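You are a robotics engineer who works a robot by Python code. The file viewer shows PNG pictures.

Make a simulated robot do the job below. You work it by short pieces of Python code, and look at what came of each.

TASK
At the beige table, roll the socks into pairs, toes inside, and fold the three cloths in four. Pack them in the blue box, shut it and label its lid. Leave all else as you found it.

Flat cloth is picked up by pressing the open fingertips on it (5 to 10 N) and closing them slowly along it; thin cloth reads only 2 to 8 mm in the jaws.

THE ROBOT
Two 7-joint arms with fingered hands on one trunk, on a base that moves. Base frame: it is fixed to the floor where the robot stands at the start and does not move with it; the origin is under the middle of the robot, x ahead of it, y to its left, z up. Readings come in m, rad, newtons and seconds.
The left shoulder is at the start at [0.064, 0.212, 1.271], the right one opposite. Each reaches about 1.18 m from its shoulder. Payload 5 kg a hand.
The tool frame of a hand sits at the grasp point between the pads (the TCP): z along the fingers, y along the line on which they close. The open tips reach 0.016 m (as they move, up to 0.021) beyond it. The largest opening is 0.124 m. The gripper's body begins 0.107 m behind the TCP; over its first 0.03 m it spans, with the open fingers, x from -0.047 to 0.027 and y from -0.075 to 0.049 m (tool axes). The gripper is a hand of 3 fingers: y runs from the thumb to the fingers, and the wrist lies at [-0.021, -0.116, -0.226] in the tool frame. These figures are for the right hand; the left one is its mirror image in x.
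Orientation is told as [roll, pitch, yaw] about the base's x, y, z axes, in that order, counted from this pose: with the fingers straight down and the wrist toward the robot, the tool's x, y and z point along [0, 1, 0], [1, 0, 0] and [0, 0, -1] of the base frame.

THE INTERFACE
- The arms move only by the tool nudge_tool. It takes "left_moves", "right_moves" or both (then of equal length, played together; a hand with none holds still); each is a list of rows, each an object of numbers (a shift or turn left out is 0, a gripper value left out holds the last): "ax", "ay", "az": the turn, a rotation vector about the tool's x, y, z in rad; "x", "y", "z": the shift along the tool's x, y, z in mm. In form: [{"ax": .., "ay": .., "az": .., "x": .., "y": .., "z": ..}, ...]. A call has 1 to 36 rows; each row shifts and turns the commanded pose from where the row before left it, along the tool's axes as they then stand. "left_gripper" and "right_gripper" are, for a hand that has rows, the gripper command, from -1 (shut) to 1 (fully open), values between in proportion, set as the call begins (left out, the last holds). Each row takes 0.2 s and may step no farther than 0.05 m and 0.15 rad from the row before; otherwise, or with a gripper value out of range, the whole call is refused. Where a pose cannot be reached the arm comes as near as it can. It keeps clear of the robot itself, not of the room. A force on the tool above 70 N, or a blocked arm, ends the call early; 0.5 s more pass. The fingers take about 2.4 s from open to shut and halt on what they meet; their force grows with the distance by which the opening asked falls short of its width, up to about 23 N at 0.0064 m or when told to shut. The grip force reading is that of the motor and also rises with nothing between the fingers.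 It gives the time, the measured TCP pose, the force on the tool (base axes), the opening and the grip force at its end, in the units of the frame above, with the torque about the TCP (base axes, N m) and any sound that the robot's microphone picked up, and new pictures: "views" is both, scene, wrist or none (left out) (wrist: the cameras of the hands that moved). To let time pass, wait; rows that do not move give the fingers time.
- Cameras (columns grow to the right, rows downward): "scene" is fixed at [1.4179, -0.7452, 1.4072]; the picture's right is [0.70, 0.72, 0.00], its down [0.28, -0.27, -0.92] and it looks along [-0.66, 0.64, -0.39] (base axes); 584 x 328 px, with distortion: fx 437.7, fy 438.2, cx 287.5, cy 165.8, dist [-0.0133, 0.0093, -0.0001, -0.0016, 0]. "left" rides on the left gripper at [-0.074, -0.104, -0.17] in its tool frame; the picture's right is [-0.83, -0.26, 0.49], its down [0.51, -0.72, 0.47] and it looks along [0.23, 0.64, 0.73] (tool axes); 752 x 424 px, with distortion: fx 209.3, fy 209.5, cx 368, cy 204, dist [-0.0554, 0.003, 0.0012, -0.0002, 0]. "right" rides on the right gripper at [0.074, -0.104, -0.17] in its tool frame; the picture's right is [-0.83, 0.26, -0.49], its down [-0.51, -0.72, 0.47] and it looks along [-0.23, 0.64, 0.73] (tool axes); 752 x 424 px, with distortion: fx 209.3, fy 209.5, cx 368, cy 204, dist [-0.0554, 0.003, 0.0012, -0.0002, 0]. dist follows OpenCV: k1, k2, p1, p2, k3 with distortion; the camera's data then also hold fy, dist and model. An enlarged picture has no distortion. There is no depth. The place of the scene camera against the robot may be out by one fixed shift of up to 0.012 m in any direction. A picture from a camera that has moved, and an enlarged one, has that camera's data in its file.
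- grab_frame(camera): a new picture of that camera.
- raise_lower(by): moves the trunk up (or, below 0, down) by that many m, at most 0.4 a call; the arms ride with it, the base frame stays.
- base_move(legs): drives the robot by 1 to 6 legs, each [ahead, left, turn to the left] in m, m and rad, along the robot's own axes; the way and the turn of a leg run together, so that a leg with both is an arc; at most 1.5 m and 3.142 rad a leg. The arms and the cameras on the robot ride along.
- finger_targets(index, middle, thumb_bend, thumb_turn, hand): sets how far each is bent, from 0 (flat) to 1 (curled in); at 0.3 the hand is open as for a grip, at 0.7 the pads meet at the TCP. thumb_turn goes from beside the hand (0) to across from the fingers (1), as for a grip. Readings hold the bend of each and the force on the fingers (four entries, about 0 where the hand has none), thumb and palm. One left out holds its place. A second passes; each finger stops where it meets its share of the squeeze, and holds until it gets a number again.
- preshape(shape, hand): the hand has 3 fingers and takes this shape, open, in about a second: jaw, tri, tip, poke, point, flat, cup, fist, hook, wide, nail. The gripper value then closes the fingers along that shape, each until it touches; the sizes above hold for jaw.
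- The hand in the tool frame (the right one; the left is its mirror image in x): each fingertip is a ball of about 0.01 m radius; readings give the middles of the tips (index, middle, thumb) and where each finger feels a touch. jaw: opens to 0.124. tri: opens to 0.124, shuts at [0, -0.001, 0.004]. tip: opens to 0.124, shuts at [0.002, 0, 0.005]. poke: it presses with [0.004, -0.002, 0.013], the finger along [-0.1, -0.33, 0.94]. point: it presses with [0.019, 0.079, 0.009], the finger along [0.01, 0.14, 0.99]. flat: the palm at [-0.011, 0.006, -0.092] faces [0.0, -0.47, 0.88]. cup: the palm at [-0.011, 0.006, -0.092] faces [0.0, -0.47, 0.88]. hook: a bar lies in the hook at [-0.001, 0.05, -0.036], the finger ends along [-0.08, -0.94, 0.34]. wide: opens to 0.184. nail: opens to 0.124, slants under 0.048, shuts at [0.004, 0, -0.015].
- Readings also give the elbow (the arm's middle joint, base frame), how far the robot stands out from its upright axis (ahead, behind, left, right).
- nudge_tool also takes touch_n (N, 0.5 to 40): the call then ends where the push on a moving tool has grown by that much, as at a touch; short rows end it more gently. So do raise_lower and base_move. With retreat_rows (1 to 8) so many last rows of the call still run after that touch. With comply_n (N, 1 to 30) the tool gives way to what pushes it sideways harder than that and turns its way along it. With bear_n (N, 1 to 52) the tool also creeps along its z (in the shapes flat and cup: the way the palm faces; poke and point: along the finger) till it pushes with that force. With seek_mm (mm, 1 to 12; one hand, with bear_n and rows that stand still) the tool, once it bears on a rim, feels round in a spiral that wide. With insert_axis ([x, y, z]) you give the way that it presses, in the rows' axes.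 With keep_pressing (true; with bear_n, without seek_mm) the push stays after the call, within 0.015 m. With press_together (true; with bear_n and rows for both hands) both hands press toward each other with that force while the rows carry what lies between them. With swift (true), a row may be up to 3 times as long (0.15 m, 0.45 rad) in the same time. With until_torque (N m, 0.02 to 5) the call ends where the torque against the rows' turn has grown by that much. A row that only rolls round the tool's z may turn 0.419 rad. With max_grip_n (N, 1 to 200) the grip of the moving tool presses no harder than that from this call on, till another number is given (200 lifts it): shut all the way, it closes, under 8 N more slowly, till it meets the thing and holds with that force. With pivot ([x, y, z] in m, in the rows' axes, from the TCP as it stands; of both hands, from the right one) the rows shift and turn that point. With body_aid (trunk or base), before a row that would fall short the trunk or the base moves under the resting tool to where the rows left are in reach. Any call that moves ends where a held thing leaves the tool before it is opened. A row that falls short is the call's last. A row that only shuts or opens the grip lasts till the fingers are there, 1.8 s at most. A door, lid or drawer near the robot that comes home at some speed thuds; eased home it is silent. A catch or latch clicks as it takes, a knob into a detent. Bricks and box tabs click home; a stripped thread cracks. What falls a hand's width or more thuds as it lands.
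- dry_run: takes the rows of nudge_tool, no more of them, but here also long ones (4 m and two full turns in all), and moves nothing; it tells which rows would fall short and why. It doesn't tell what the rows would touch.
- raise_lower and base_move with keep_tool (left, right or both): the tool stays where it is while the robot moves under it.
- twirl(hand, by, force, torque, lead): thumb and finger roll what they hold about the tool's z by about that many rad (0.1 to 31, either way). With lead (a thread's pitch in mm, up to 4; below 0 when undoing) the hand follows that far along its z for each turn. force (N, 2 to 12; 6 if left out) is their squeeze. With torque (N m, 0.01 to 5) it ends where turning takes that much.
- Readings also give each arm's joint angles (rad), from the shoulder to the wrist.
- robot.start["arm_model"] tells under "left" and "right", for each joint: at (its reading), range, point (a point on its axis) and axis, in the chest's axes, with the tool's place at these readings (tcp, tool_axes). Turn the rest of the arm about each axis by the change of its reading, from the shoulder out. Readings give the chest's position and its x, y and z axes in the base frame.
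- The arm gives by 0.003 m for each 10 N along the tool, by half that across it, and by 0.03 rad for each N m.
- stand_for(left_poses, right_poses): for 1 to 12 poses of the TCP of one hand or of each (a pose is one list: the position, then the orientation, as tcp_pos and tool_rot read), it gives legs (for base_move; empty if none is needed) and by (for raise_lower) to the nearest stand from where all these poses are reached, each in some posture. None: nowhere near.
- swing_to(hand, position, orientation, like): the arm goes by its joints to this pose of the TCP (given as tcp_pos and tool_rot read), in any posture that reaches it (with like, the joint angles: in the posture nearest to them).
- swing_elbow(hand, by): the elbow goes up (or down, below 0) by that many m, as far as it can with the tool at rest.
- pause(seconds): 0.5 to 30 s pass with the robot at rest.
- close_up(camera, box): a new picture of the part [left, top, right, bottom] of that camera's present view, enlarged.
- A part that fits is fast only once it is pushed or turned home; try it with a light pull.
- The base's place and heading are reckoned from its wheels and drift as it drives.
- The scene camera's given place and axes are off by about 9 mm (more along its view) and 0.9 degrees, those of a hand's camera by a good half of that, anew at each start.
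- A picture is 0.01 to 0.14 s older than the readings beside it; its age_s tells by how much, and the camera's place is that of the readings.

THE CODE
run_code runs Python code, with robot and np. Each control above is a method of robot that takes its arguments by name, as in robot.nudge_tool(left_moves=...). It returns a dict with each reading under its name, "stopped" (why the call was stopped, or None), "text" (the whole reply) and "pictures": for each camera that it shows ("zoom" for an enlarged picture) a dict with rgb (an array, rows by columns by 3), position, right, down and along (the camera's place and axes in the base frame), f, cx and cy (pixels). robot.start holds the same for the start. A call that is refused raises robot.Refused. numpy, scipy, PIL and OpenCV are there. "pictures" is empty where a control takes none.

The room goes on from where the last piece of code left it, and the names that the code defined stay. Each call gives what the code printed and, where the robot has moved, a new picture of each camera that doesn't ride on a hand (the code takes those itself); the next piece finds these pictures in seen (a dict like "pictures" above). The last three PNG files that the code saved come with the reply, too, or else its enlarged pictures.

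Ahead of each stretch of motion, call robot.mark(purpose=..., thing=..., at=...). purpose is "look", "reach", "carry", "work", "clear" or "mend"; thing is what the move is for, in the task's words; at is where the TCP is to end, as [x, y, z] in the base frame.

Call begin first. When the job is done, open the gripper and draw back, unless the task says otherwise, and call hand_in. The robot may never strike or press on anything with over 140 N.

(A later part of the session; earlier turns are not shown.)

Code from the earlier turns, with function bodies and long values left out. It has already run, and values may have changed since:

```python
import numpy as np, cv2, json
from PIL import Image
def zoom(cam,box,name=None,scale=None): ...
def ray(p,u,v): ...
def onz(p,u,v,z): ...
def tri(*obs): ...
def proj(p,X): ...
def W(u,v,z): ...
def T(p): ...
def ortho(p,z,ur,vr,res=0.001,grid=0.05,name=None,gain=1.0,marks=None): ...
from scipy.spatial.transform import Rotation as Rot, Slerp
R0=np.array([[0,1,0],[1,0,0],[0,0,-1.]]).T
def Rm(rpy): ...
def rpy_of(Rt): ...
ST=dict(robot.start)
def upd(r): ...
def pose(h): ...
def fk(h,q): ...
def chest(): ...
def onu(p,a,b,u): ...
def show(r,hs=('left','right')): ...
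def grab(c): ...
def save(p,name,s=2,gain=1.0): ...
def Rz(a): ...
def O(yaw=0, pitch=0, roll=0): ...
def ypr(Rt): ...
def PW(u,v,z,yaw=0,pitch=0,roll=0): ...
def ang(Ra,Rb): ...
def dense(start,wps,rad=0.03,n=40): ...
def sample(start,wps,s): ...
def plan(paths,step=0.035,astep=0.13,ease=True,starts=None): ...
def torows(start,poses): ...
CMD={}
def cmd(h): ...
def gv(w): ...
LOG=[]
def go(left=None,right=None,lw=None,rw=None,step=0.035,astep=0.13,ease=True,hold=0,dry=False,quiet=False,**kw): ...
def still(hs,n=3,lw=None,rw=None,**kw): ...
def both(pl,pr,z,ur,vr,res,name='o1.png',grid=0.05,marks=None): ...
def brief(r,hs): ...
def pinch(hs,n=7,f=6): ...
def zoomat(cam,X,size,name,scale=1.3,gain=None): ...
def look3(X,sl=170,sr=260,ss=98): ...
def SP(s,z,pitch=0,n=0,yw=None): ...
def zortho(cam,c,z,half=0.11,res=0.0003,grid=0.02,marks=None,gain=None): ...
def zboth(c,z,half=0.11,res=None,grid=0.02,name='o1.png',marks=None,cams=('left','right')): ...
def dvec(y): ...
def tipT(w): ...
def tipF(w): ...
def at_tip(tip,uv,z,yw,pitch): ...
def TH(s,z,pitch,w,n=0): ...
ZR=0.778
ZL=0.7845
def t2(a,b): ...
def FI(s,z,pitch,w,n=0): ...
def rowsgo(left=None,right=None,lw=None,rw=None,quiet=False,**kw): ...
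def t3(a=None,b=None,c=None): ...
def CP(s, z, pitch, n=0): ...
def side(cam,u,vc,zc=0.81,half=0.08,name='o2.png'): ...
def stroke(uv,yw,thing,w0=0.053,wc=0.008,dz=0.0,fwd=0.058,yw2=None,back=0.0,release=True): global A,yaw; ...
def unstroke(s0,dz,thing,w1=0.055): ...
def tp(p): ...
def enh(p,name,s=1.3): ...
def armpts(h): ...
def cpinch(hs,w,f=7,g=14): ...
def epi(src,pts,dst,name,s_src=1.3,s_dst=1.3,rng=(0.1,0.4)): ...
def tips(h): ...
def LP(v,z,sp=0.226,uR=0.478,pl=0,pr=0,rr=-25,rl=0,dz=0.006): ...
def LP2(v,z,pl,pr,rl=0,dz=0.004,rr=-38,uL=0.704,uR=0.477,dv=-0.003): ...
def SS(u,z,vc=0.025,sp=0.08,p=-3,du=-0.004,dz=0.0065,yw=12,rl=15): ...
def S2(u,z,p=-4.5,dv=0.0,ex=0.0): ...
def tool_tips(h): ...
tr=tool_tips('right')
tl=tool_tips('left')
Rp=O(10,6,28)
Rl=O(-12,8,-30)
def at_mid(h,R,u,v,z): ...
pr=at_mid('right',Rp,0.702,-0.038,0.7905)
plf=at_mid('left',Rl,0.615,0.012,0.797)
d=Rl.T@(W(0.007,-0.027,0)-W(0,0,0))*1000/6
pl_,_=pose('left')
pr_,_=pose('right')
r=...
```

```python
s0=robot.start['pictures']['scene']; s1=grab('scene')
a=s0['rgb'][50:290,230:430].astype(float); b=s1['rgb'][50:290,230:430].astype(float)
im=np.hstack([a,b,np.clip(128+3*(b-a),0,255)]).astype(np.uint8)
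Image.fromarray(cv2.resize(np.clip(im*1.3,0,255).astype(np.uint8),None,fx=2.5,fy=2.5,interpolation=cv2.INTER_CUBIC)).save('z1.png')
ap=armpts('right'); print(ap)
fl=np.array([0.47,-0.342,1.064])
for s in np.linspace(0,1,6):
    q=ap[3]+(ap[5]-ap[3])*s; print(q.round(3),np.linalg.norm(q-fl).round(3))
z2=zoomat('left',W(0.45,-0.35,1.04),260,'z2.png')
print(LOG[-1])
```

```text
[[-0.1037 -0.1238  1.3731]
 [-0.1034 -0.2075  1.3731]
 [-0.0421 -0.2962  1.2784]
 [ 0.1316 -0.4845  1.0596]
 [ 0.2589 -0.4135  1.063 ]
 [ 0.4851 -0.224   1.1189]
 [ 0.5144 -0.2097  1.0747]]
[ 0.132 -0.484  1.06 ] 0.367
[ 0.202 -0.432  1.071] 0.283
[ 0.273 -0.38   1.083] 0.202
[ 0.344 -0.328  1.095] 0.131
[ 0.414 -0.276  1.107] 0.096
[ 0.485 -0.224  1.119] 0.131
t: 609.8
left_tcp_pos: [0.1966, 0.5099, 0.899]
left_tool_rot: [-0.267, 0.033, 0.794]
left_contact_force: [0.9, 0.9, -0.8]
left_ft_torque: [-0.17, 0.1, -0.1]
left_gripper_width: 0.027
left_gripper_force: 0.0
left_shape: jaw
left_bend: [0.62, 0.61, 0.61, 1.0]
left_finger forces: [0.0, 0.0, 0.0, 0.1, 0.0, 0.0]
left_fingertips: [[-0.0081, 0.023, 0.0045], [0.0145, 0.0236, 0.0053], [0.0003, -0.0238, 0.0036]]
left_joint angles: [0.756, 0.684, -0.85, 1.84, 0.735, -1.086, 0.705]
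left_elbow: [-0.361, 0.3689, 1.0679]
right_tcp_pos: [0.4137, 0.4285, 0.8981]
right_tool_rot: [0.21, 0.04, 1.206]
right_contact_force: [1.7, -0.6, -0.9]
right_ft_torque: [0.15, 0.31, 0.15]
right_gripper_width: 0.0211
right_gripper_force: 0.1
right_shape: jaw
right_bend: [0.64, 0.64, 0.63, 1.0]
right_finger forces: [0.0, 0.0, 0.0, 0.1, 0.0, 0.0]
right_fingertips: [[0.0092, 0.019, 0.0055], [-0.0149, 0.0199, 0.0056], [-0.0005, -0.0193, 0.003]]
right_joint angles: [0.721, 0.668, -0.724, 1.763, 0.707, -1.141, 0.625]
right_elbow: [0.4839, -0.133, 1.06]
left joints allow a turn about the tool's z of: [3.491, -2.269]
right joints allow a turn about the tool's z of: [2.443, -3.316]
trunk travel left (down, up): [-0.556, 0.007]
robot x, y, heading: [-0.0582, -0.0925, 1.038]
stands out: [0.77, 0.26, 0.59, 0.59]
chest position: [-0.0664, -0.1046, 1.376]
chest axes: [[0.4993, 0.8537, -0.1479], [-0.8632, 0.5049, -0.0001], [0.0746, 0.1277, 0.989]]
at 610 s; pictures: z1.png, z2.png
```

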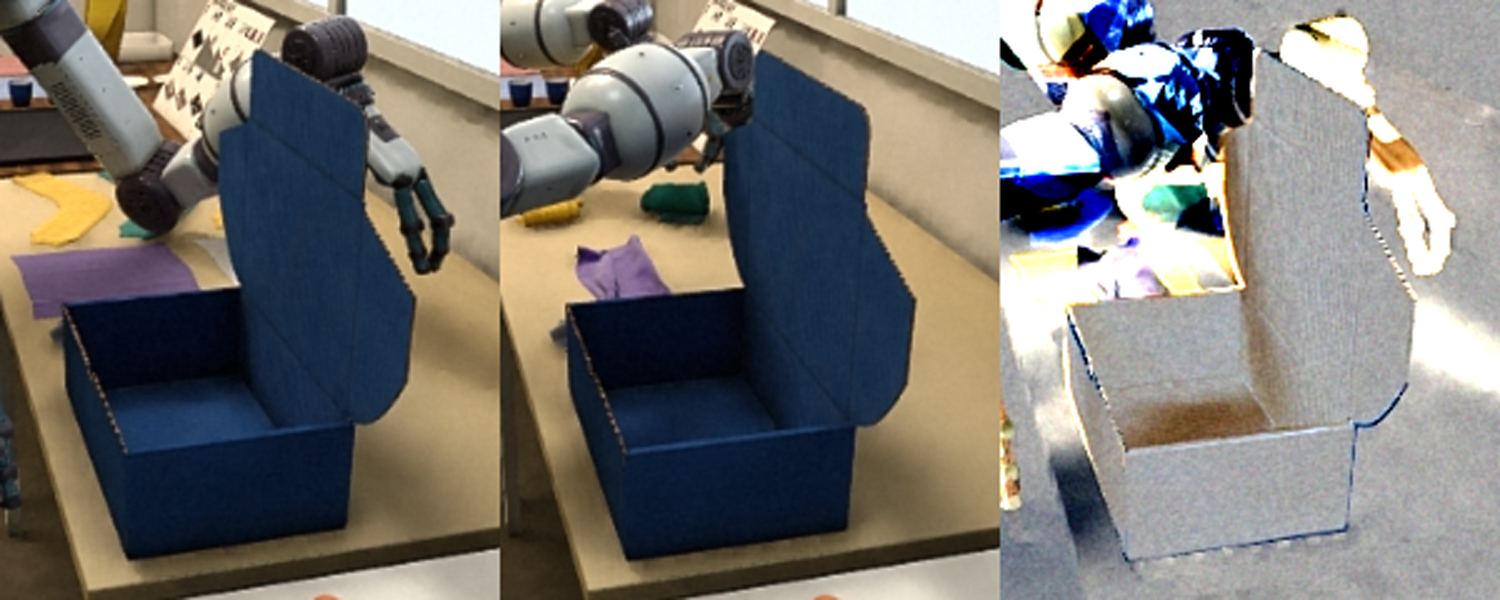

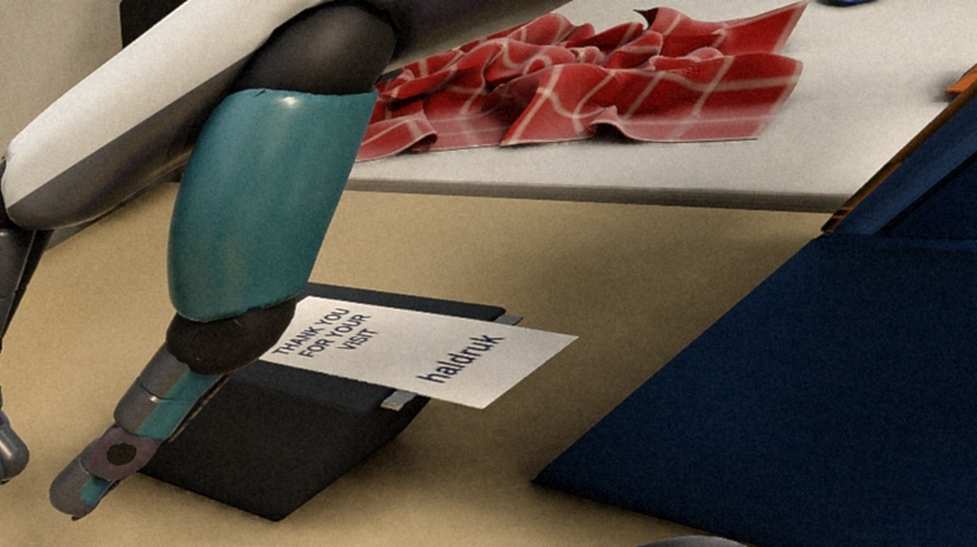

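```python
robot.mark(purpose='reach',thing='purple cloth',at=list(W(0.33,-0.19,0.89)))
r=go(left=[PW(0.45,0.06,0.90,-14,0,-10),PW(0.33,0.03,0.89,-12,-10,-5)],right=[PW(0.46,-0.13,0.90,6,-2,6),PW(0.33,-0.20,0.89,6,-10,3)],lw=0.04,rw=0.04)
zboth((0.36,-0.09),0.784,half=0.16)
zl=zoomat('left',W(0.33,0.02,0.79),170,'z1.png',gain=1.8)
zr=zoomat('right',W(0.33,-0.21,0.79),170,'z2.png',gain=1.8)
```

```text
t=612.1 stopped=None
 left: [0.3309 0.0299 0.891 ] ypr=[-12.  -10.   -4.9] F=[ 1.7 -0.4 -0.2] w=0.0403 gf=0.1 ff=[0.1, 0.0, 0.0, 0.1, 0.0, 0.0] elb=[0.02 0.5  1.01] q=[ 0.44  0.71 -1.    2.35 -0.02 -1.3   1.04]
 right: [ 0.3306 -0.2005  0.89  ] ypr=[  6.3 -10.    3.1] F=[ 0.3 -1.5 -0.3] w=0.0407 gf=0.0 ff=[0.0, 0.0, 0.0, 0.1, 0.0, 0.1] elb=[-0.07 -0.61  1.11] q=[ 0.14  1.05 -0.66  2.4   0.08 -1.06  1.09] 
  err left [ 0.9 -0.1  1. ] 0.1
  err right [ 0.6 -0.5  0. ] 0.3
at 612 s; pictures: scene, o1.png, z1.png, z2.png
```

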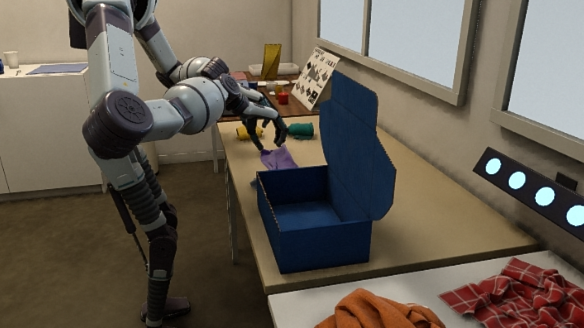

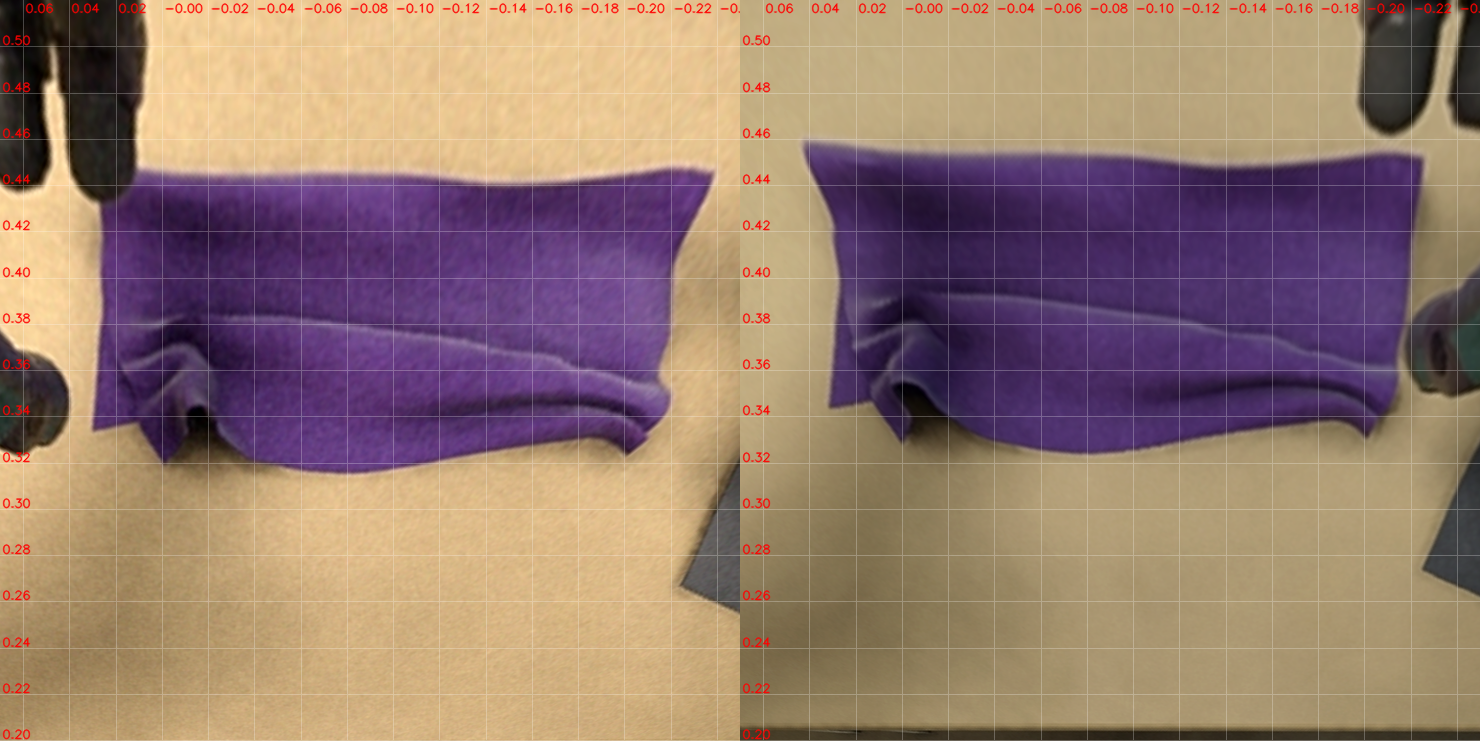

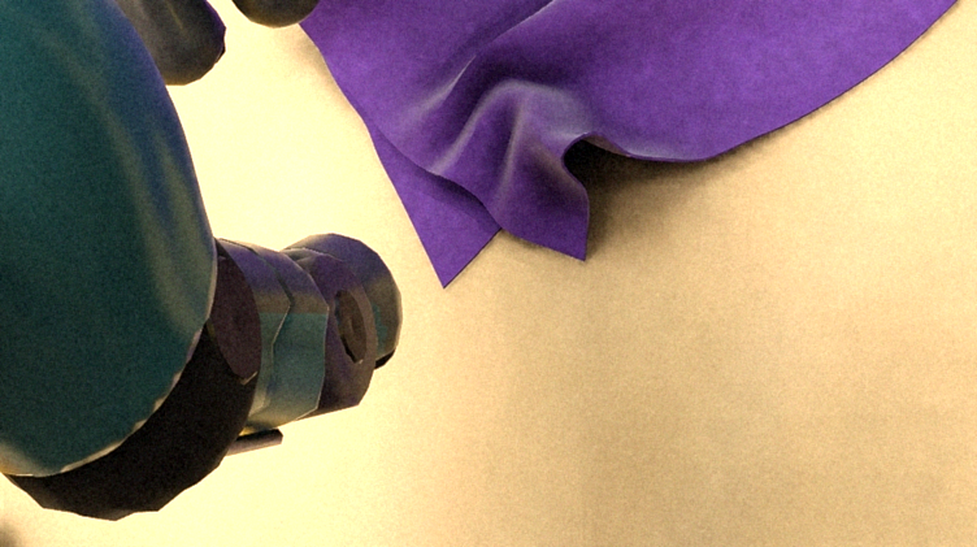

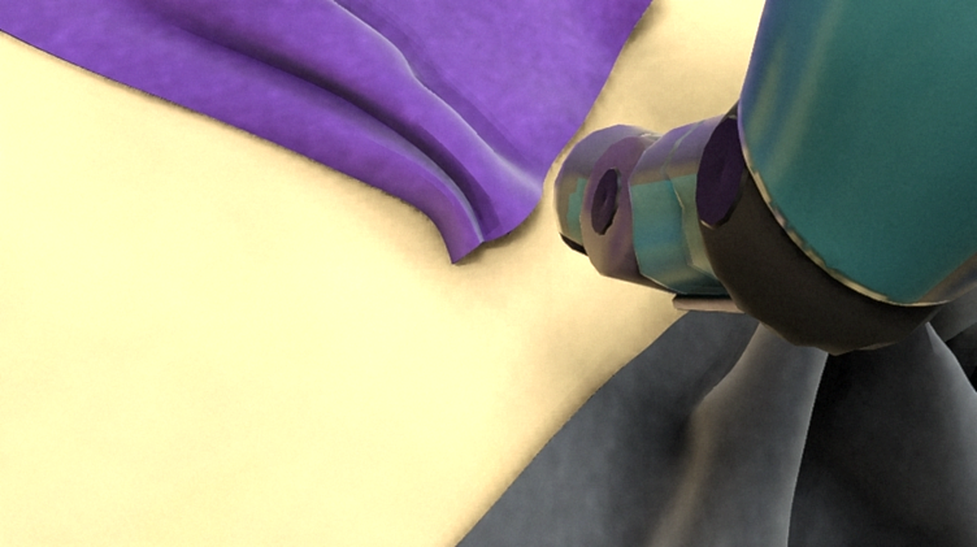

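```python
import io, contextlib
def dr(**k):
    b=io.StringIO()
    with contextlib.redirect_stdout(b): r=go(dry=True,**k)
    return b.getvalue().split('\n')[0][:330]
for yw,p in [(20,-45),(35,-45),(45,-45),(45,-60),(60,-50)]:
    print(yw,p,'L',dr(left=[PW(0.22,0.03,0.86,-yw*0.7,p*0.6,0),PW(0.19,0.0,0.785,-yw,p,0)]))
    print(yw,p,'R',dr(right=[PW(0.22,-0.22,0.86,yw*0.7,p*0.6,0),PW(0.19,-0.2,0.78,yw,p,0)]))
def lst(P): return list(P[0])+list(Rot.from_matrix(P[1]@R0.T).as_euler('xyz'))
print(robot.stand_for(left_poses=[lst(PW(0.19,0.0,0.785,-20,-50,0)),lst(PW(0.43,0.0,1.04,-12,0,0))],right_poses=[lst(PW(0.19,-0.2,0.78,20,-50,0)),lst(PW(0.43,-0.23,1.04,5,0,0))])['text'])
```

```text
20 -45 L 7 rows: every row is in reach
20 -45 R 7 rows: every row is in reach
35 -45 L 8 rows: every row is in reach
35 -45 R 8 rows: every row is in reach
45 -45 L 8 rows: every row is in reach
45 -45 R 8 rows: every row is in reach
45 -60 L 9 rows: every row is in reach
45 -60 R 10 rows: every row is in reach
60 -50 L 10 rows: every row is in reach
60 -50 R 10 rows: every row is in reach
legs: []
by: 0.0
at 612 s; pictures: scene
```

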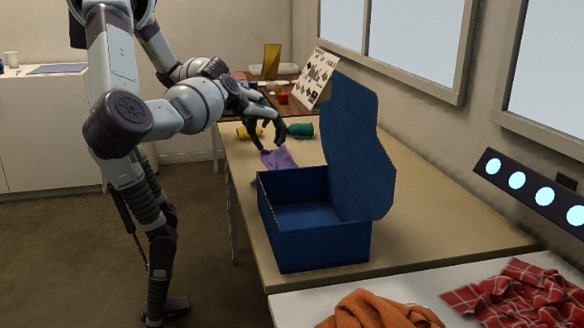

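```python
def tool_tips(h): return np.array(ST[h+'_fingertips'])
def at_tip(h,R,u,v,z,k=1): return (W(u,v,z)-R@tool_tips(h)[k],R)
Rl=O(-15,10,-6); Rr_=O(15,10,6)
zl0=ZL+0.012; zr0=ZR+0.012
L1=[at_tip('left',Rl,0.35,-0.035,0.83),at_tip('left',Rl,0.35,-0.04,zl0+0.003)]
R1=[at_tip('right',Rr_,0.357,-0.175,0.825),at_tip('right',Rr_,0.357,-0.172,zr0+0.003)]
print(dr(left=L1+[at_tip('left',Rl,0.21,-0.04,zl0)],right=R1+[at_tip('right',Rr_,0.216,-0.172,zr0)]))
robot.mark(purpose='reach',thing='purple cloth',at=list(R1[-1][0]))
r=go(left=L1,right=R1,step=0.025)
print(tips('left'),tips('right'))
r=still(['left','right'],2,bear_n=4)
def slide(dl=None,dr_=None,n=8,f=4,**kw):
    a={}
    s=np.diff(0.5-0.5*np.cos(np.linspace(0,np.pi,n+1)))*0.6+0.4/n
    for h,d in (('left',dl),('right',dr_)):
        if d is None: continue
        t=pose(h)[1].T@(W(d[0],d[1],0)-W(0,0,0))*1000
        a[h+'_moves']=[dict(x=t[0]*k,y=t[1]*k,z=t[2]*k) for k in s]
    r=upd(robot.nudge_tool(**a,bear_n=f,**kw)); CMD.clear(); brief(r,[k[:-6] for k in a]); return r
robot.mark(purpose='work',thing='purple cloth',at=list(at_tip('right',Rr_,0.217,-0.172,zr0)[0]))
r=slide((-0.138,0.02),(-0.14,0.02),n=10)
print(tips('left'),tips('right'))
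zboth((0.24,-0.07),0.784,half=0.16)
```

```text
9 rows: every row is in reach
t=613.8 stopped=None
 left: [ 0.3185 -0.0469  0.8104] ypr=[-14.9  10.1  -6.1] F=[ 1.4 -0.9  0.1] w=0.0403 gf=0.0 ff=[0.0, 0.0, 0.1, 0.0, 0.1, 0.0] elb=[0.07 0.41 0.97] q=[ 0.54  0.49 -1.06  2.09  0.27 -1.45  0.95]
 right: [ 0.3269 -0.1676  0.8049] ypr=[15.   9.9  5.7] F=[ 0.3 -1.1 -0.9] w=0.0407 gf=0.0 ff=[0.1, 0.1, 0.0, 0.0, 0.1, 0.0] elb=[-0.01 -0.58  1.08] q=[ 0.37  0.93 -0.82  2.17  0.51 -1.14  0.79] 
  err left [-0.5  0.2 -0.7] 0.1
  err right [ 1.  -1.1 -0.1] 0.3
[[ 0.3435 -0.0632  0.8007]
 [ 0.3495 -0.0398  0.7988]
 [ 0.2885 -0.0397  0.8124]] [[ 0.352  -0.151   0.796 ]
 [ 0.3581 -0.1731  0.793 ]
 [ 0.2966 -0.1748  0.8079]]
t=614.7 stopped=None
 left: [ 0.3186 -0.0468  0.8076] ypr=[-14.9  10.   -6.1] F=[ 1.3 -1.  -0.2] w=0.0403 gf=0.0 ff=[0.0, 0.0, 0.1, 0.0, 0.0, 0.1] elb=[0.07 0.41 0.97] q=[ 0.53  0.49 -1.06  2.09  0.26 -1.44  0.95]
 right: [ 0.3253 -0.1677  0.801 ] ypr=[15.   9.9  5.7] F=[ 0.2 -1.5 -0.6] w=0.0407 gf=0.1 ff=[0.1, 0.0, 0.0, 0.0, 0.0, 0.1] elb=[-0.01 -0.57  1.08] q=[ 0.36  0.93 -0.82  2.17  0.5  -1.13  0.79] 
t=617.3 stopped=None
 left: [ 0.1788 -0.0273  0.8043] ypr=[-14.9   9.9  -6.1] F=[ 0.9 -1.   0.3] w=0.0403 gf=0.0 ff=[0.0, 0.6, 0.0, 0.1, 0.0, 0.0] elb=[-0.02  0.45  0.96] q=[ 0.33  0.58 -1.14  2.32  0.05 -1.5   1.04]
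 right: [ 0.1858 -0.1469  0.8015] ypr=[14.9  9.8  5.7] F=[ 0.4 -1.4 -0.9] w=0.0414 gf=0.1 ff=[0.0, 0.1, 0.0, 0.1, 0.1, 0.0] elb=[-0.09 -0.59  1.09] q=[ 0.11  1.   -0.84  2.4   0.23 -1.16  0.96] 
[[ 0.2039 -0.0436  0.7947]
 [ 0.2088 -0.0202  0.7942]
 [ 0.1488 -0.02    0.8062]] [[ 0.211  -0.1304  0.7926]
 [ 0.217  -0.1525  0.7897]
 [ 0.1554 -0.1541  0.8044]]
at 618 s; pictures: scene, o1.png
```

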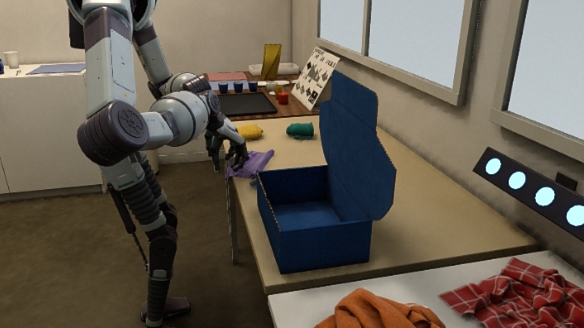

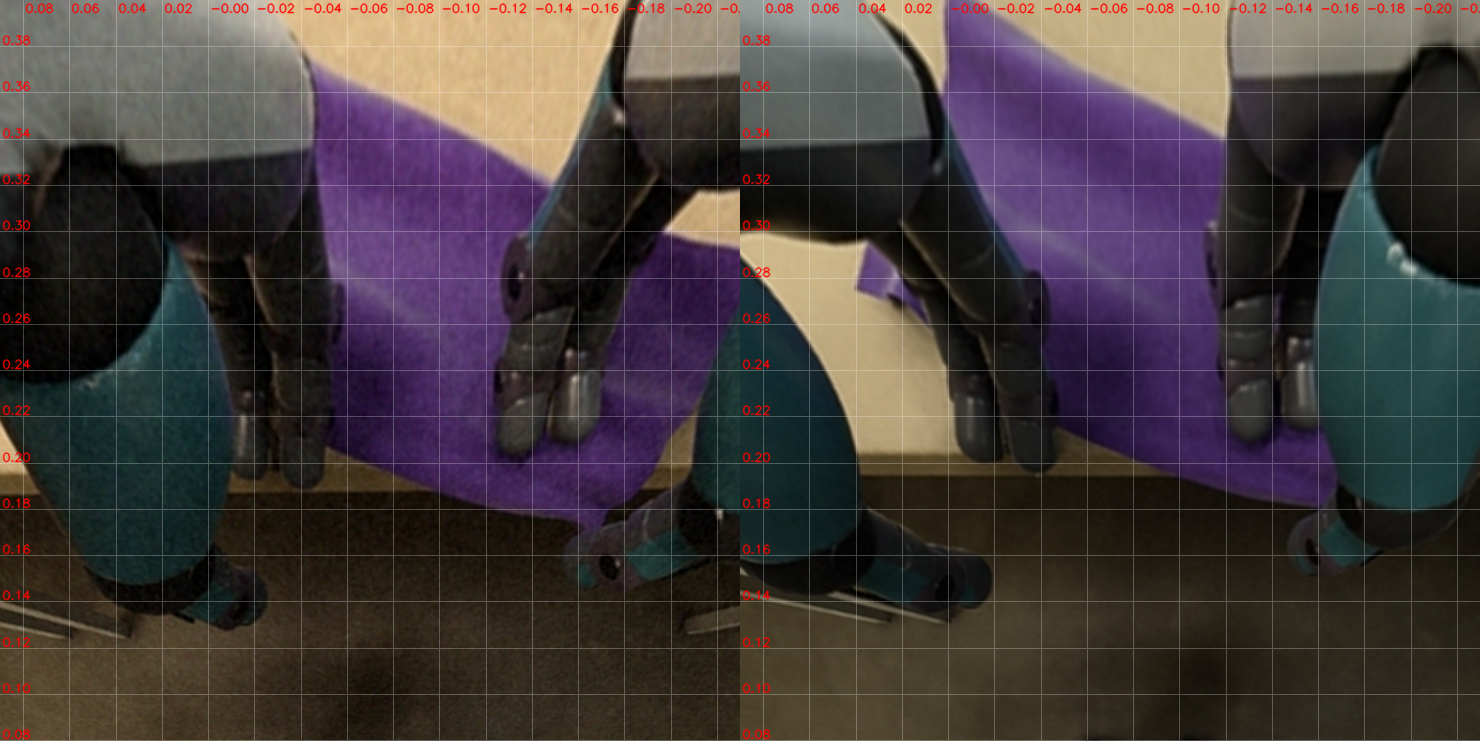

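```python
robot.mark(purpose='reach',thing='purple cloth',at=list(W(0.15,-0.165,0.80)))
pl_,Rl_=pose('left'); pr_,Rr2=pose('right')
L=[(pl_+np.array([0,0,0.02]),Rl_),PW(0.21,0.01,0.86,-15,0,-6),PW(0.24,0.03,0.87,-15,-5,-6)]
R=[(pr_+np.array([0,0,0.02]),Rr2),PW(0.16,-0.16,0.83,18,-20,3),PW(0.145,-0.168,0.805,20,-48,0)]
print(dr(left=L,right=R))
r=go(left=L,right=R,rw=0.034)
zl,zr,zs=look3(W(0.19,-0.15,0.78),170,150,70)
print(tips('right'),armpts('right'))
```

```text
10 rows: every row is in reach
t=620.2 stopped=None
 left: [0.2406 0.0301 0.87  ] ypr=[-15.   -4.6  -6. ] F=[ 1.4 -0.6 -0.2] w=0.0403 gf=0.0 ff=[0.0, 0.1, 0.0, 0.0, 0.1, 0.0] elb=[-0.02  0.52  1.01] q=[ 0.33  0.76 -1.06  2.44 -0.04 -1.32  1.05]
 right: [ 0.1448 -0.1678  0.8054] ypr=[ 19.9 -48.1   0.1] F=[ 2.  -0.3  2. ] w=0.0322 gf=0.0 ff=[0.0, 0.0, 0.0, 0.0, 0.0, 0.0] elb=[-0.27 -0.58  1.12] q=[-0.55  0.93 -0.65  2.13 -1.93 -0.77  2.26] 
  err left [0.6 0.1 0. ] 0.4
  err right [-0.2  0.2  0.4] 0.1
[[ 0.1617 -0.152   0.8224]
 [ 0.1708 -0.1756  0.8205]
 [ 0.1302 -0.1734  0.7818]] [[-0.1042 -0.124   1.3737]
 [-0.104  -0.2077  1.3737]
 [-0.1582 -0.3232  1.3078]
 [-0.2738 -0.5794  1.1223]
 [-0.2152 -0.4929  1.0206]
 [-0.0785 -0.2719  0.87  ]
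 [-0.0271 -0.2532  0.8653]]
at 620 s; pictures: scene, z1.png, z2.png, z3.png
```

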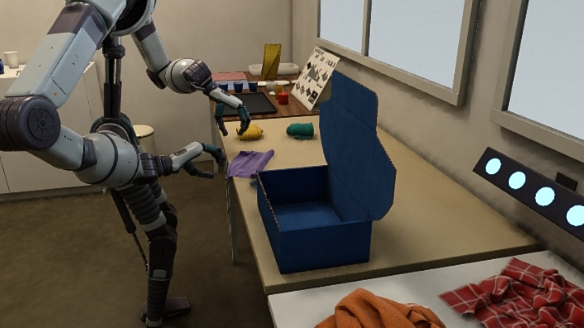

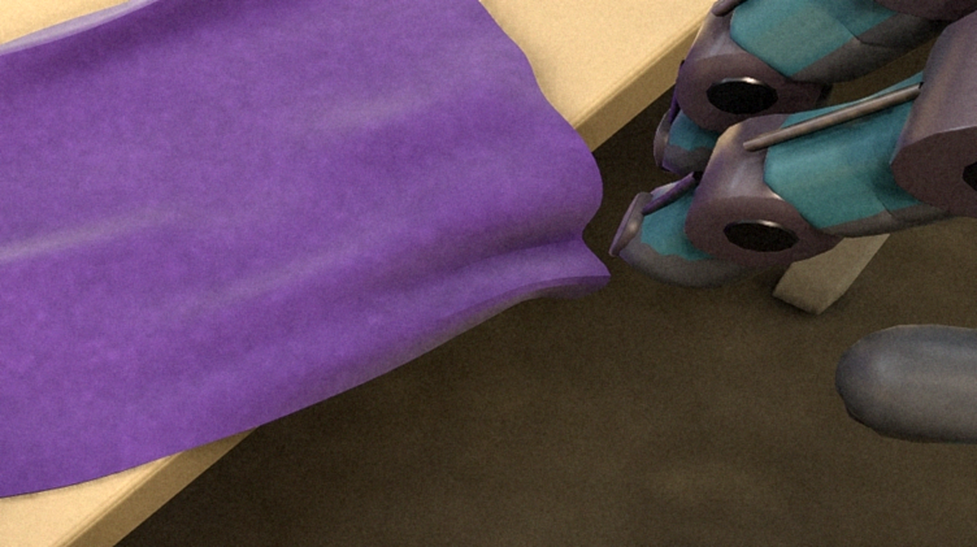

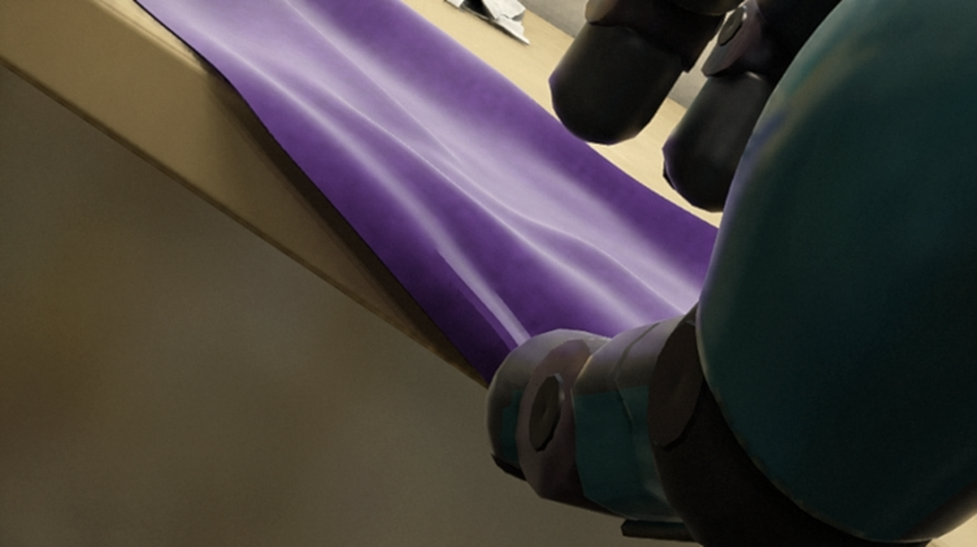

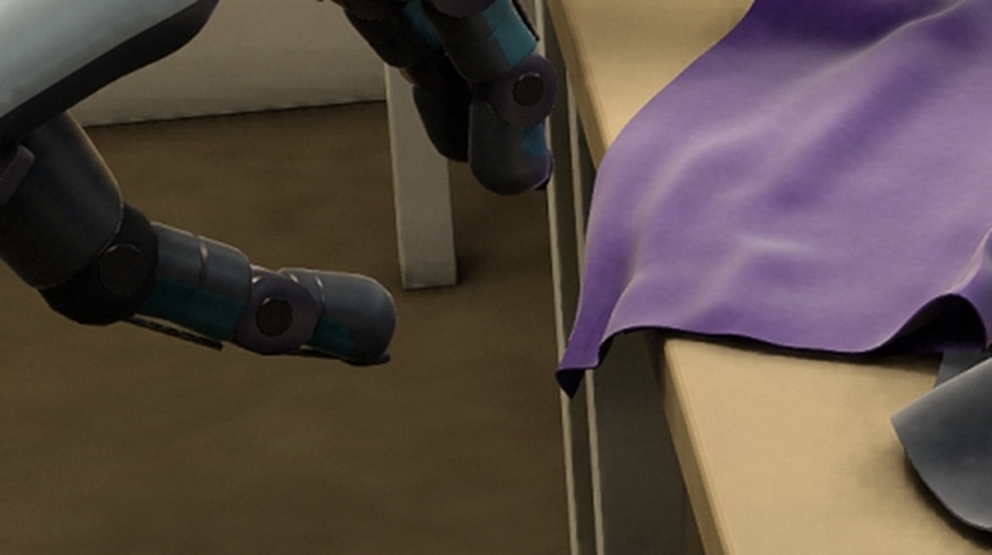

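```python
tp=tips('right')
for t in tp: print(proj(zs,W(*t))*1.7,proj(zl,W(*t))*1.3)
def t3b(a,c,ds=(0,0),dl=(0,0)): return t3((a[0]+dl[0],a[1]+dl[1]),None,(c[0]+ds[0],c[1]+ds[1]))
ds=(proj(zs,W(*tp[2]))*1.7)[0]-np.array([354,320]); dl=(proj(zl,W(*tp[2]))*1.3)[0]-np.array([888,382]); print(ds,dl)
print(t3b((610,278),(558,375),ds,dl),t3b((580,298),(572,397),ds,dl),t3b((582,238),(600,360),ds,dl),t3b((600,190),(630,328),ds,dl),t3b((578,128),(665,332),ds,dl))
```

```text
[[374.3598 145.253 ]] [[664.5596 229.639 ]]
[[420.4181 184.587 ]] [[699.4266 133.1068]]
[[263.7584 341.1808]] [[885.7641 374.785 ]]
[-90.2416  21.1808] [-2.2359 -7.215 ]
(array([ 0.1773, -0.1794,  0.764 ]), [0.0013, 0.0013]) (array([ 0.1802, -0.1764,  0.7561]), [0.0017, 0.0017]) (array([ 0.1869, -0.1828,  0.7682]), [0.002, 0.002]) (array([ 0.192 , -0.1893,  0.7783]), [0.0044, 0.0044]) (array([ 0.2019, -0.1996,  0.7814]), [0.002, 0.002])
at 620 s; pictures: none, as the robot has not moved
```

```python
Rq=O(4,-65,0)
def at_thumb(R,u,v,z,w): return (W(u,v,z)-R@np.array([0,-(w/2+0.0112),0.003]),R)
P=[at_thumb(Rq,0.15,-0.177,0.742,0.045),at_thumb(Rq,0.189,-0.177,0.738,0.045),at_thumb(Rq,0.185,-0.177,0.768,0.045)]
print(dr(right=P))
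r=go(right=P[:2],rw=0.046,step=0.02)
print(tips('right'))
zs=zoomat('scene',W(0.19,-0.17,0.77),60,'z3.png',1.7); zl=zoomat('left',W(0.19,-0.17,0.77),130,'z1.png')
```

```text
7 rows: every row is in reach
t=622.0 stopped=None
 right: [ 0.2007 -0.1761  0.7699] ypr=[  4.3 -64.9  -0.4] F=[ 2.4 -0.3  2.9] w=0.0429 gf=0.1 ff=[0.0, 0.0, 0.1, 0.1, 0.0, 0.1] elb=[-0.28 -0.48  1.03] q=[-0.4   0.66 -0.68  1.84 -2.14 -1.08  2.38] 
  err right [0.2 0.1 0.1] 0.2
[[ 0.2185 -0.1652  0.7981]
 [ 0.2196 -0.1907  0.7969]
 [ 0.1904 -0.1768  0.7383]]
at 622 s; pictures: scene, z3.png, z1.png
```

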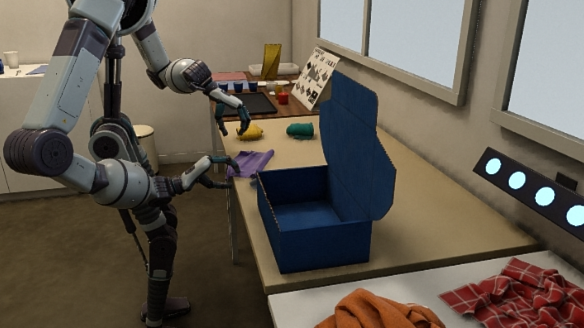

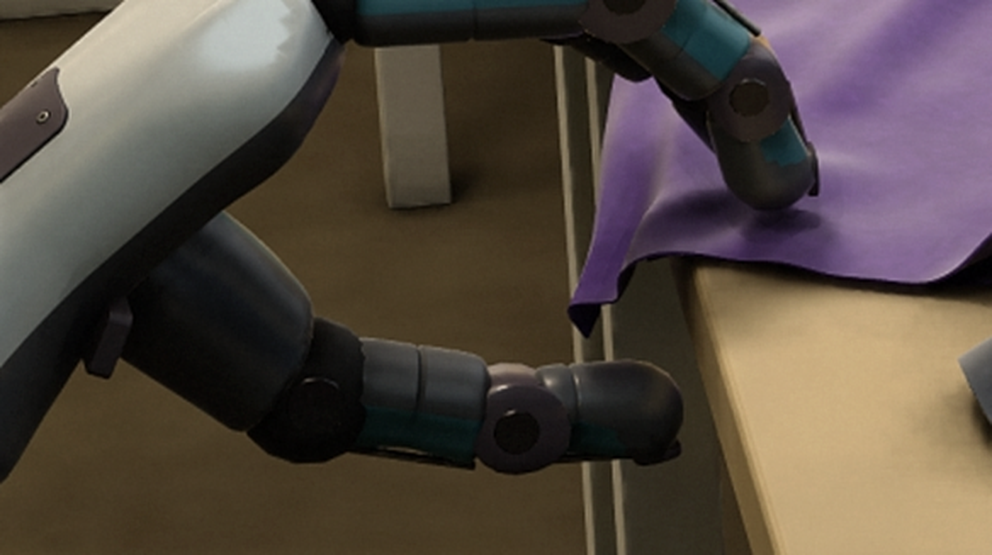

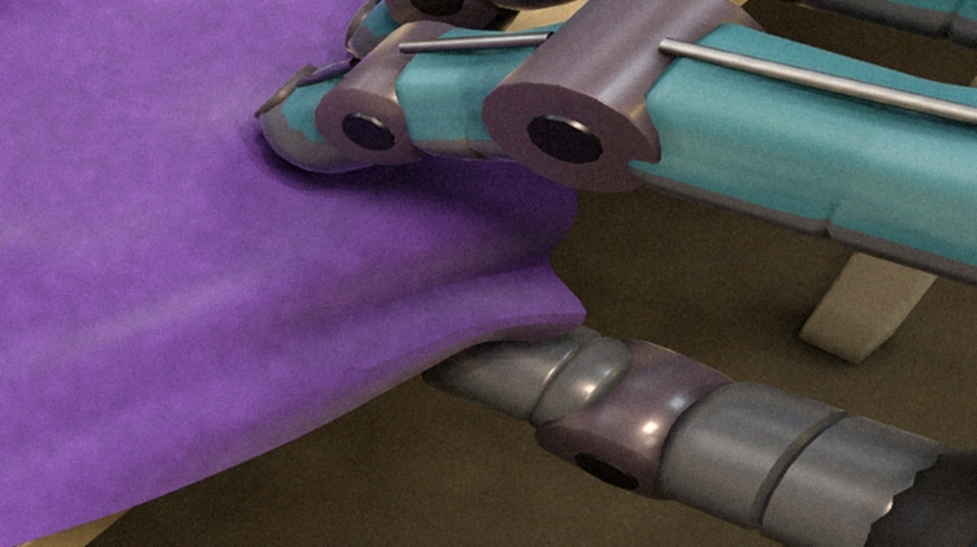

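```python
P=[at_thumb(Rq,0.189,-0.176,0.749,0.043),at_thumb(Rq,0.179,-0.176,0.77,0.043)]
r=go(right=P,step=0.007)
print(tips('right'))
zs=zoomat('scene',W(0.19,-0.17,0.78),60,'z3.png',1.7); zl=zoomat('left',W(0.18,-0.17,0.78),130,'z1.png'); zr=zoomat('right',W(0.18,-0.17,0.78),130,'z2.png',gain=1.8)
```

```text
t=623.6 stopped=None
 right: [ 0.1902 -0.1757  0.8002] ypr=[  4.3 -64.8  -0.4] F=[ 2.2 -0.4  2.7] w=0.0429 gf=0.1 ff=[0.0, 0.0, 0.0, 0.0, 0.1, 0.0] elb=[-0.29 -0.5   1.04] q=[-0.45  0.69 -0.67  1.93 -2.11 -1.07  2.33] 
  err right [ 0.1 -0.5 -0.7] 0.3
[[ 0.208  -0.1649  0.8283]
 [ 0.2091 -0.1903  0.8272]
 [ 0.1798 -0.1764  0.7686]]
at 624 s; pictures: scene, z3.png, z1.png, z2.png
```

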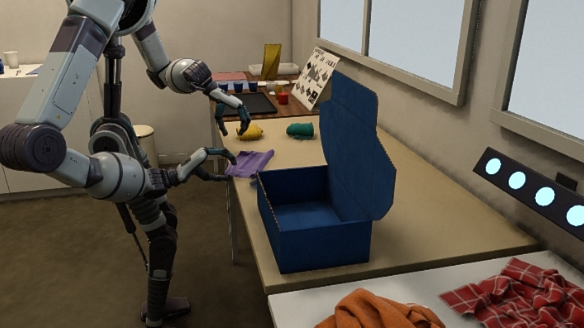

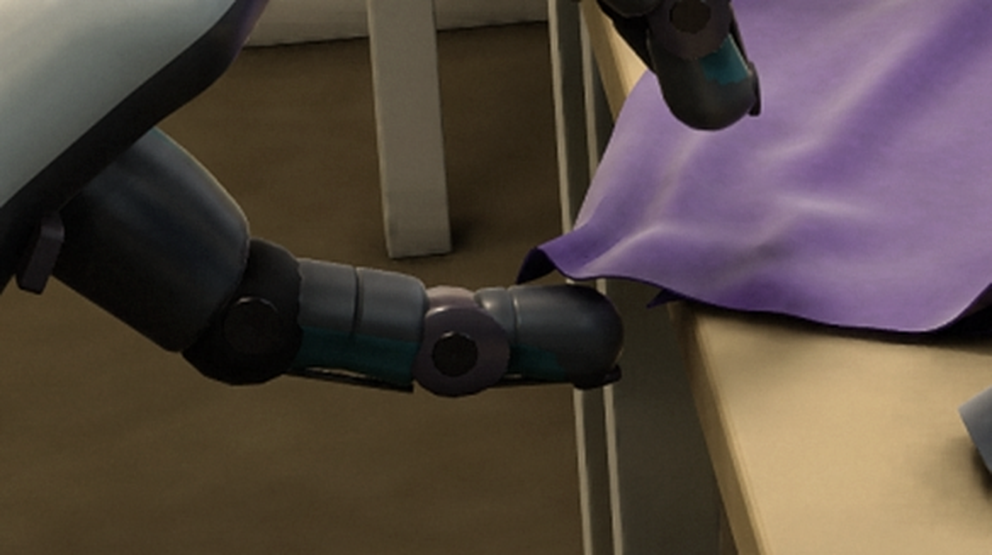

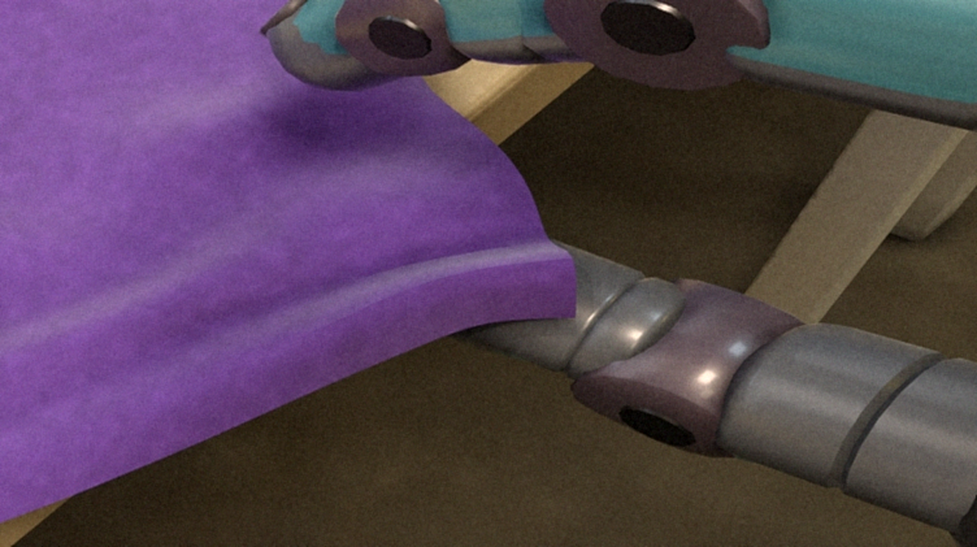

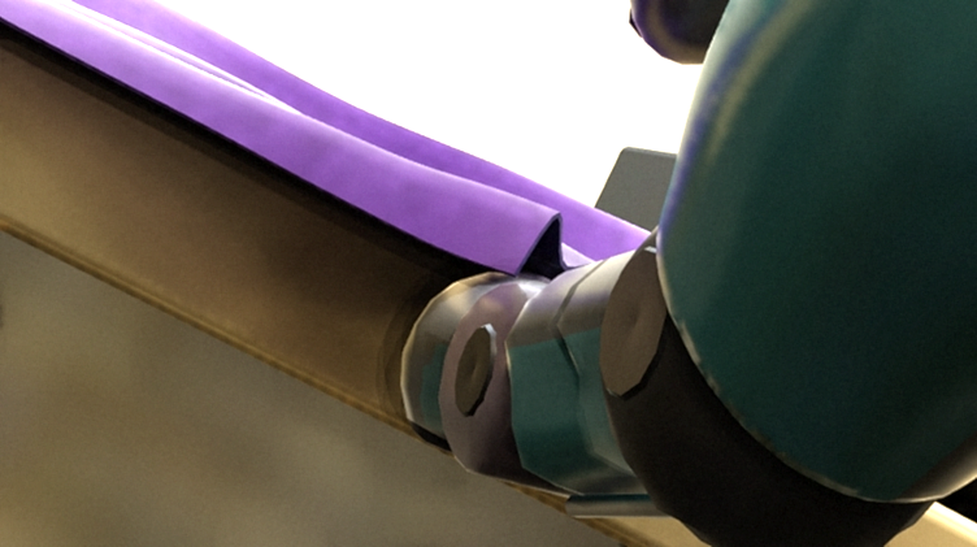

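```python
tgt=(W(0.176,-0.174,0.7715)-Rq@np.array([0,-0.0075,0.004]),Rq)
p0=pose('right')[0]
P=[(p0+(tgt[0]-p0)*s,Rq) for s in (0.3,0.6,0.9,1,1,1)]
r=rowsgo(right=P,rw=0.0,max_grip_n=16)
print(tips('right'))
zs=zoomat('scene',W(0.19,-0.17,0.78),60,'z3.png',1.7); zl=zoomat('left',W(0.18,-0.17,0.78),130,'z1.png'); zr=zoomat('right',pose('right')[0],110,'z2.png',gain=1.8)
```

```text
t=625.2 stopped=None
 right: [ 0.1754 -0.1744  0.78  ] ypr=[  3.3 -64.9   0.7] F=[ 2.  -0.6  2.8] w=0.0 gf=0.2 ff=[0.0, 0.1, 0.1, 0.0, 0.0, 0.0] elb=[-0.3  -0.49  1.04] q=[-0.44  0.68 -0.7   1.87 -2.14 -1.11  2.37] 
[[ 0.1828 -0.1652  0.7862]
 [ 0.1854 -0.1908  0.783 ]
 [ 0.1735 -0.1741  0.7668]]
at 627 s; pictures: scene, z3.png, z1.png, z2.png
```

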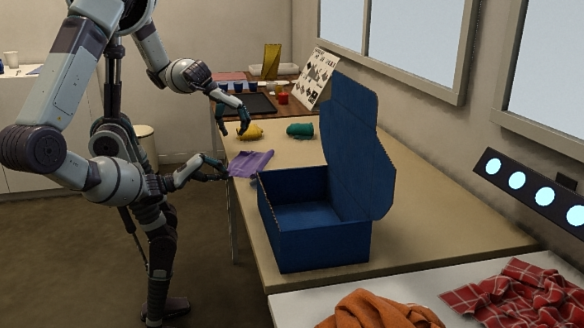

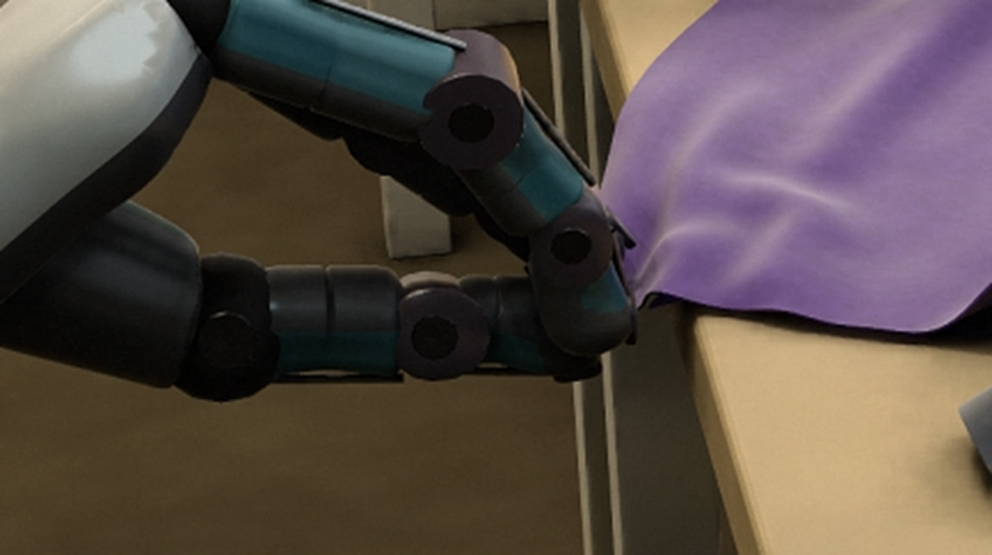

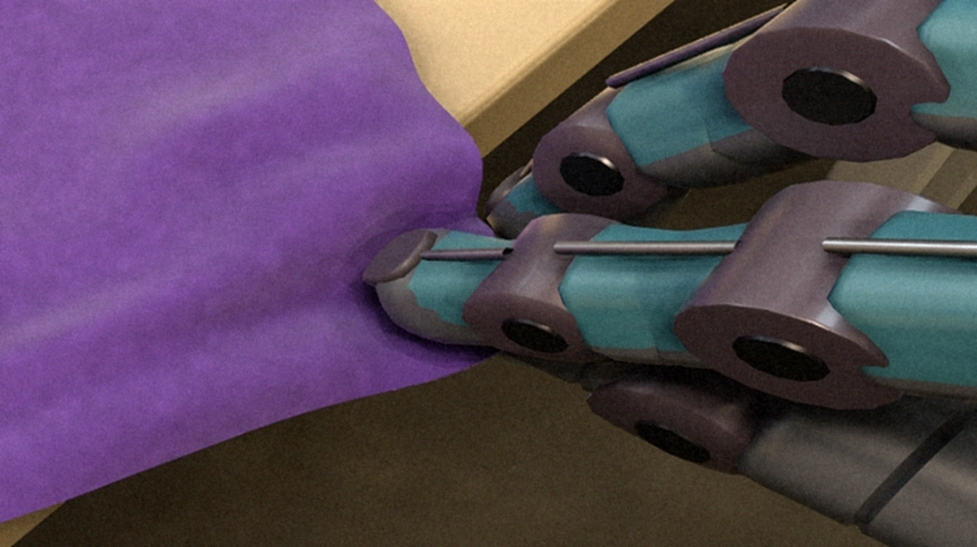

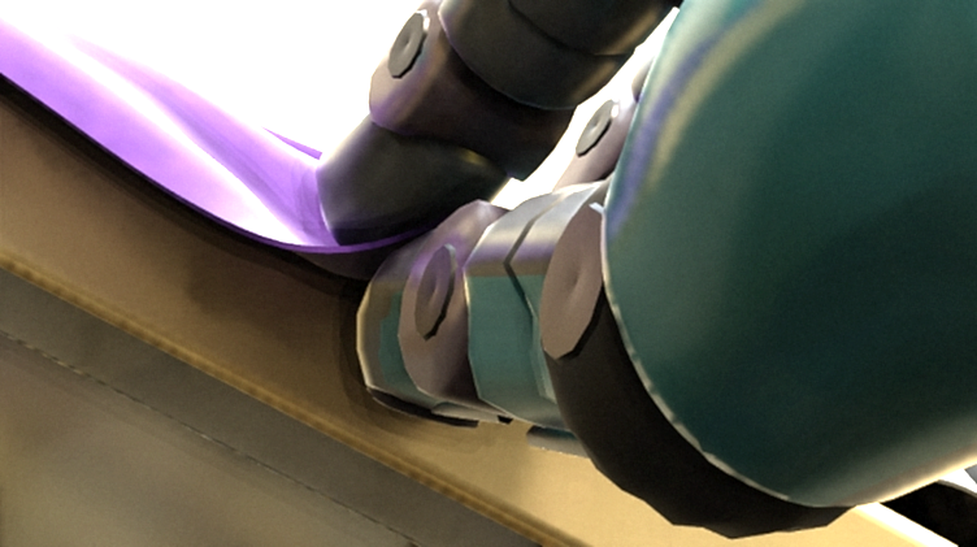

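```python
R=[PW(0.178,-0.172,0.83,4,-58,0),PW(0.24,-0.155,0.96,5,-35,0),PW(0.33,-0.135,1.10,6,-15,5),PW(0.37,-0.125,1.16,6,-8,10)]
L=[PW(0.25,0.04,0.885,-14,-4,-12),PW(0.29,0.07,0.93,-11,-2,-35),PW(0.34,0.08,0.95,-7,0,-58),PW(0.37,0.075,0.95,-5,0,-72)]
print(dr(left=L,right=R))
robot.mark(purpose='work',thing='purple cloth',at=list(R[-1][0]))
r=go(left=L,right=R,step=0.028,astep=0.12)
zl,zr,zs=look3(W(0.37,-0.10,0.99),420,420,170)
```

```text
14 rows: right hand would fall short: row 6, 7, 8, 9, 10, 11, 12, 13, 14 (row 6: joint 4 at its end (1 is at the shoulder); short by 0.02 m and 0.052 rad; the last pose is in reach with the trunk moved by -0.3 m; with body_aid the robot looks for a place from which the rows are in reach)
t=629.5 stopped=None
 left: [0.2849 0.0661 0.9252] ypr=[-11.1  -2.5 -31.9] F=[ 1.3 -1.6 -0.3] w=0.0403 gf=0.0 ff=[0.1, 0.0, 0.1, 0.0, 0.0, 0.0] elb=[-0.03  0.61  1.11] q=[ 0.34  1.02 -0.85  2.4   0.43 -0.81  1.22]
 right: [ 0.2271 -0.1578  0.933 ] ypr=[  5.  -39.8  -0.1] F=[ 1.6 -0.7  1.7] w=0.0 gf=15.8 ff=[0.0, 0.0, 0.0, 0.0, 0.1, 0.0] elb=[-0.3  -0.53  1.07] q=[-0.52  0.76 -0.48  2.51 -1.06 -0.79  1.36] 
  >> right hand out of reach, approached as far as the arm can: row 7 (row 7: joint 4 at its end (1 is at the shoulder); short by 0.012 m and 0.035 rad)
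  err left [-85.1  -8.9 -24.8] 40.5
  err right [-142.9  -32.8 -227. ] 33.5
at 630 s; pictures: scene, z1.png, z2.png, z3.png
```

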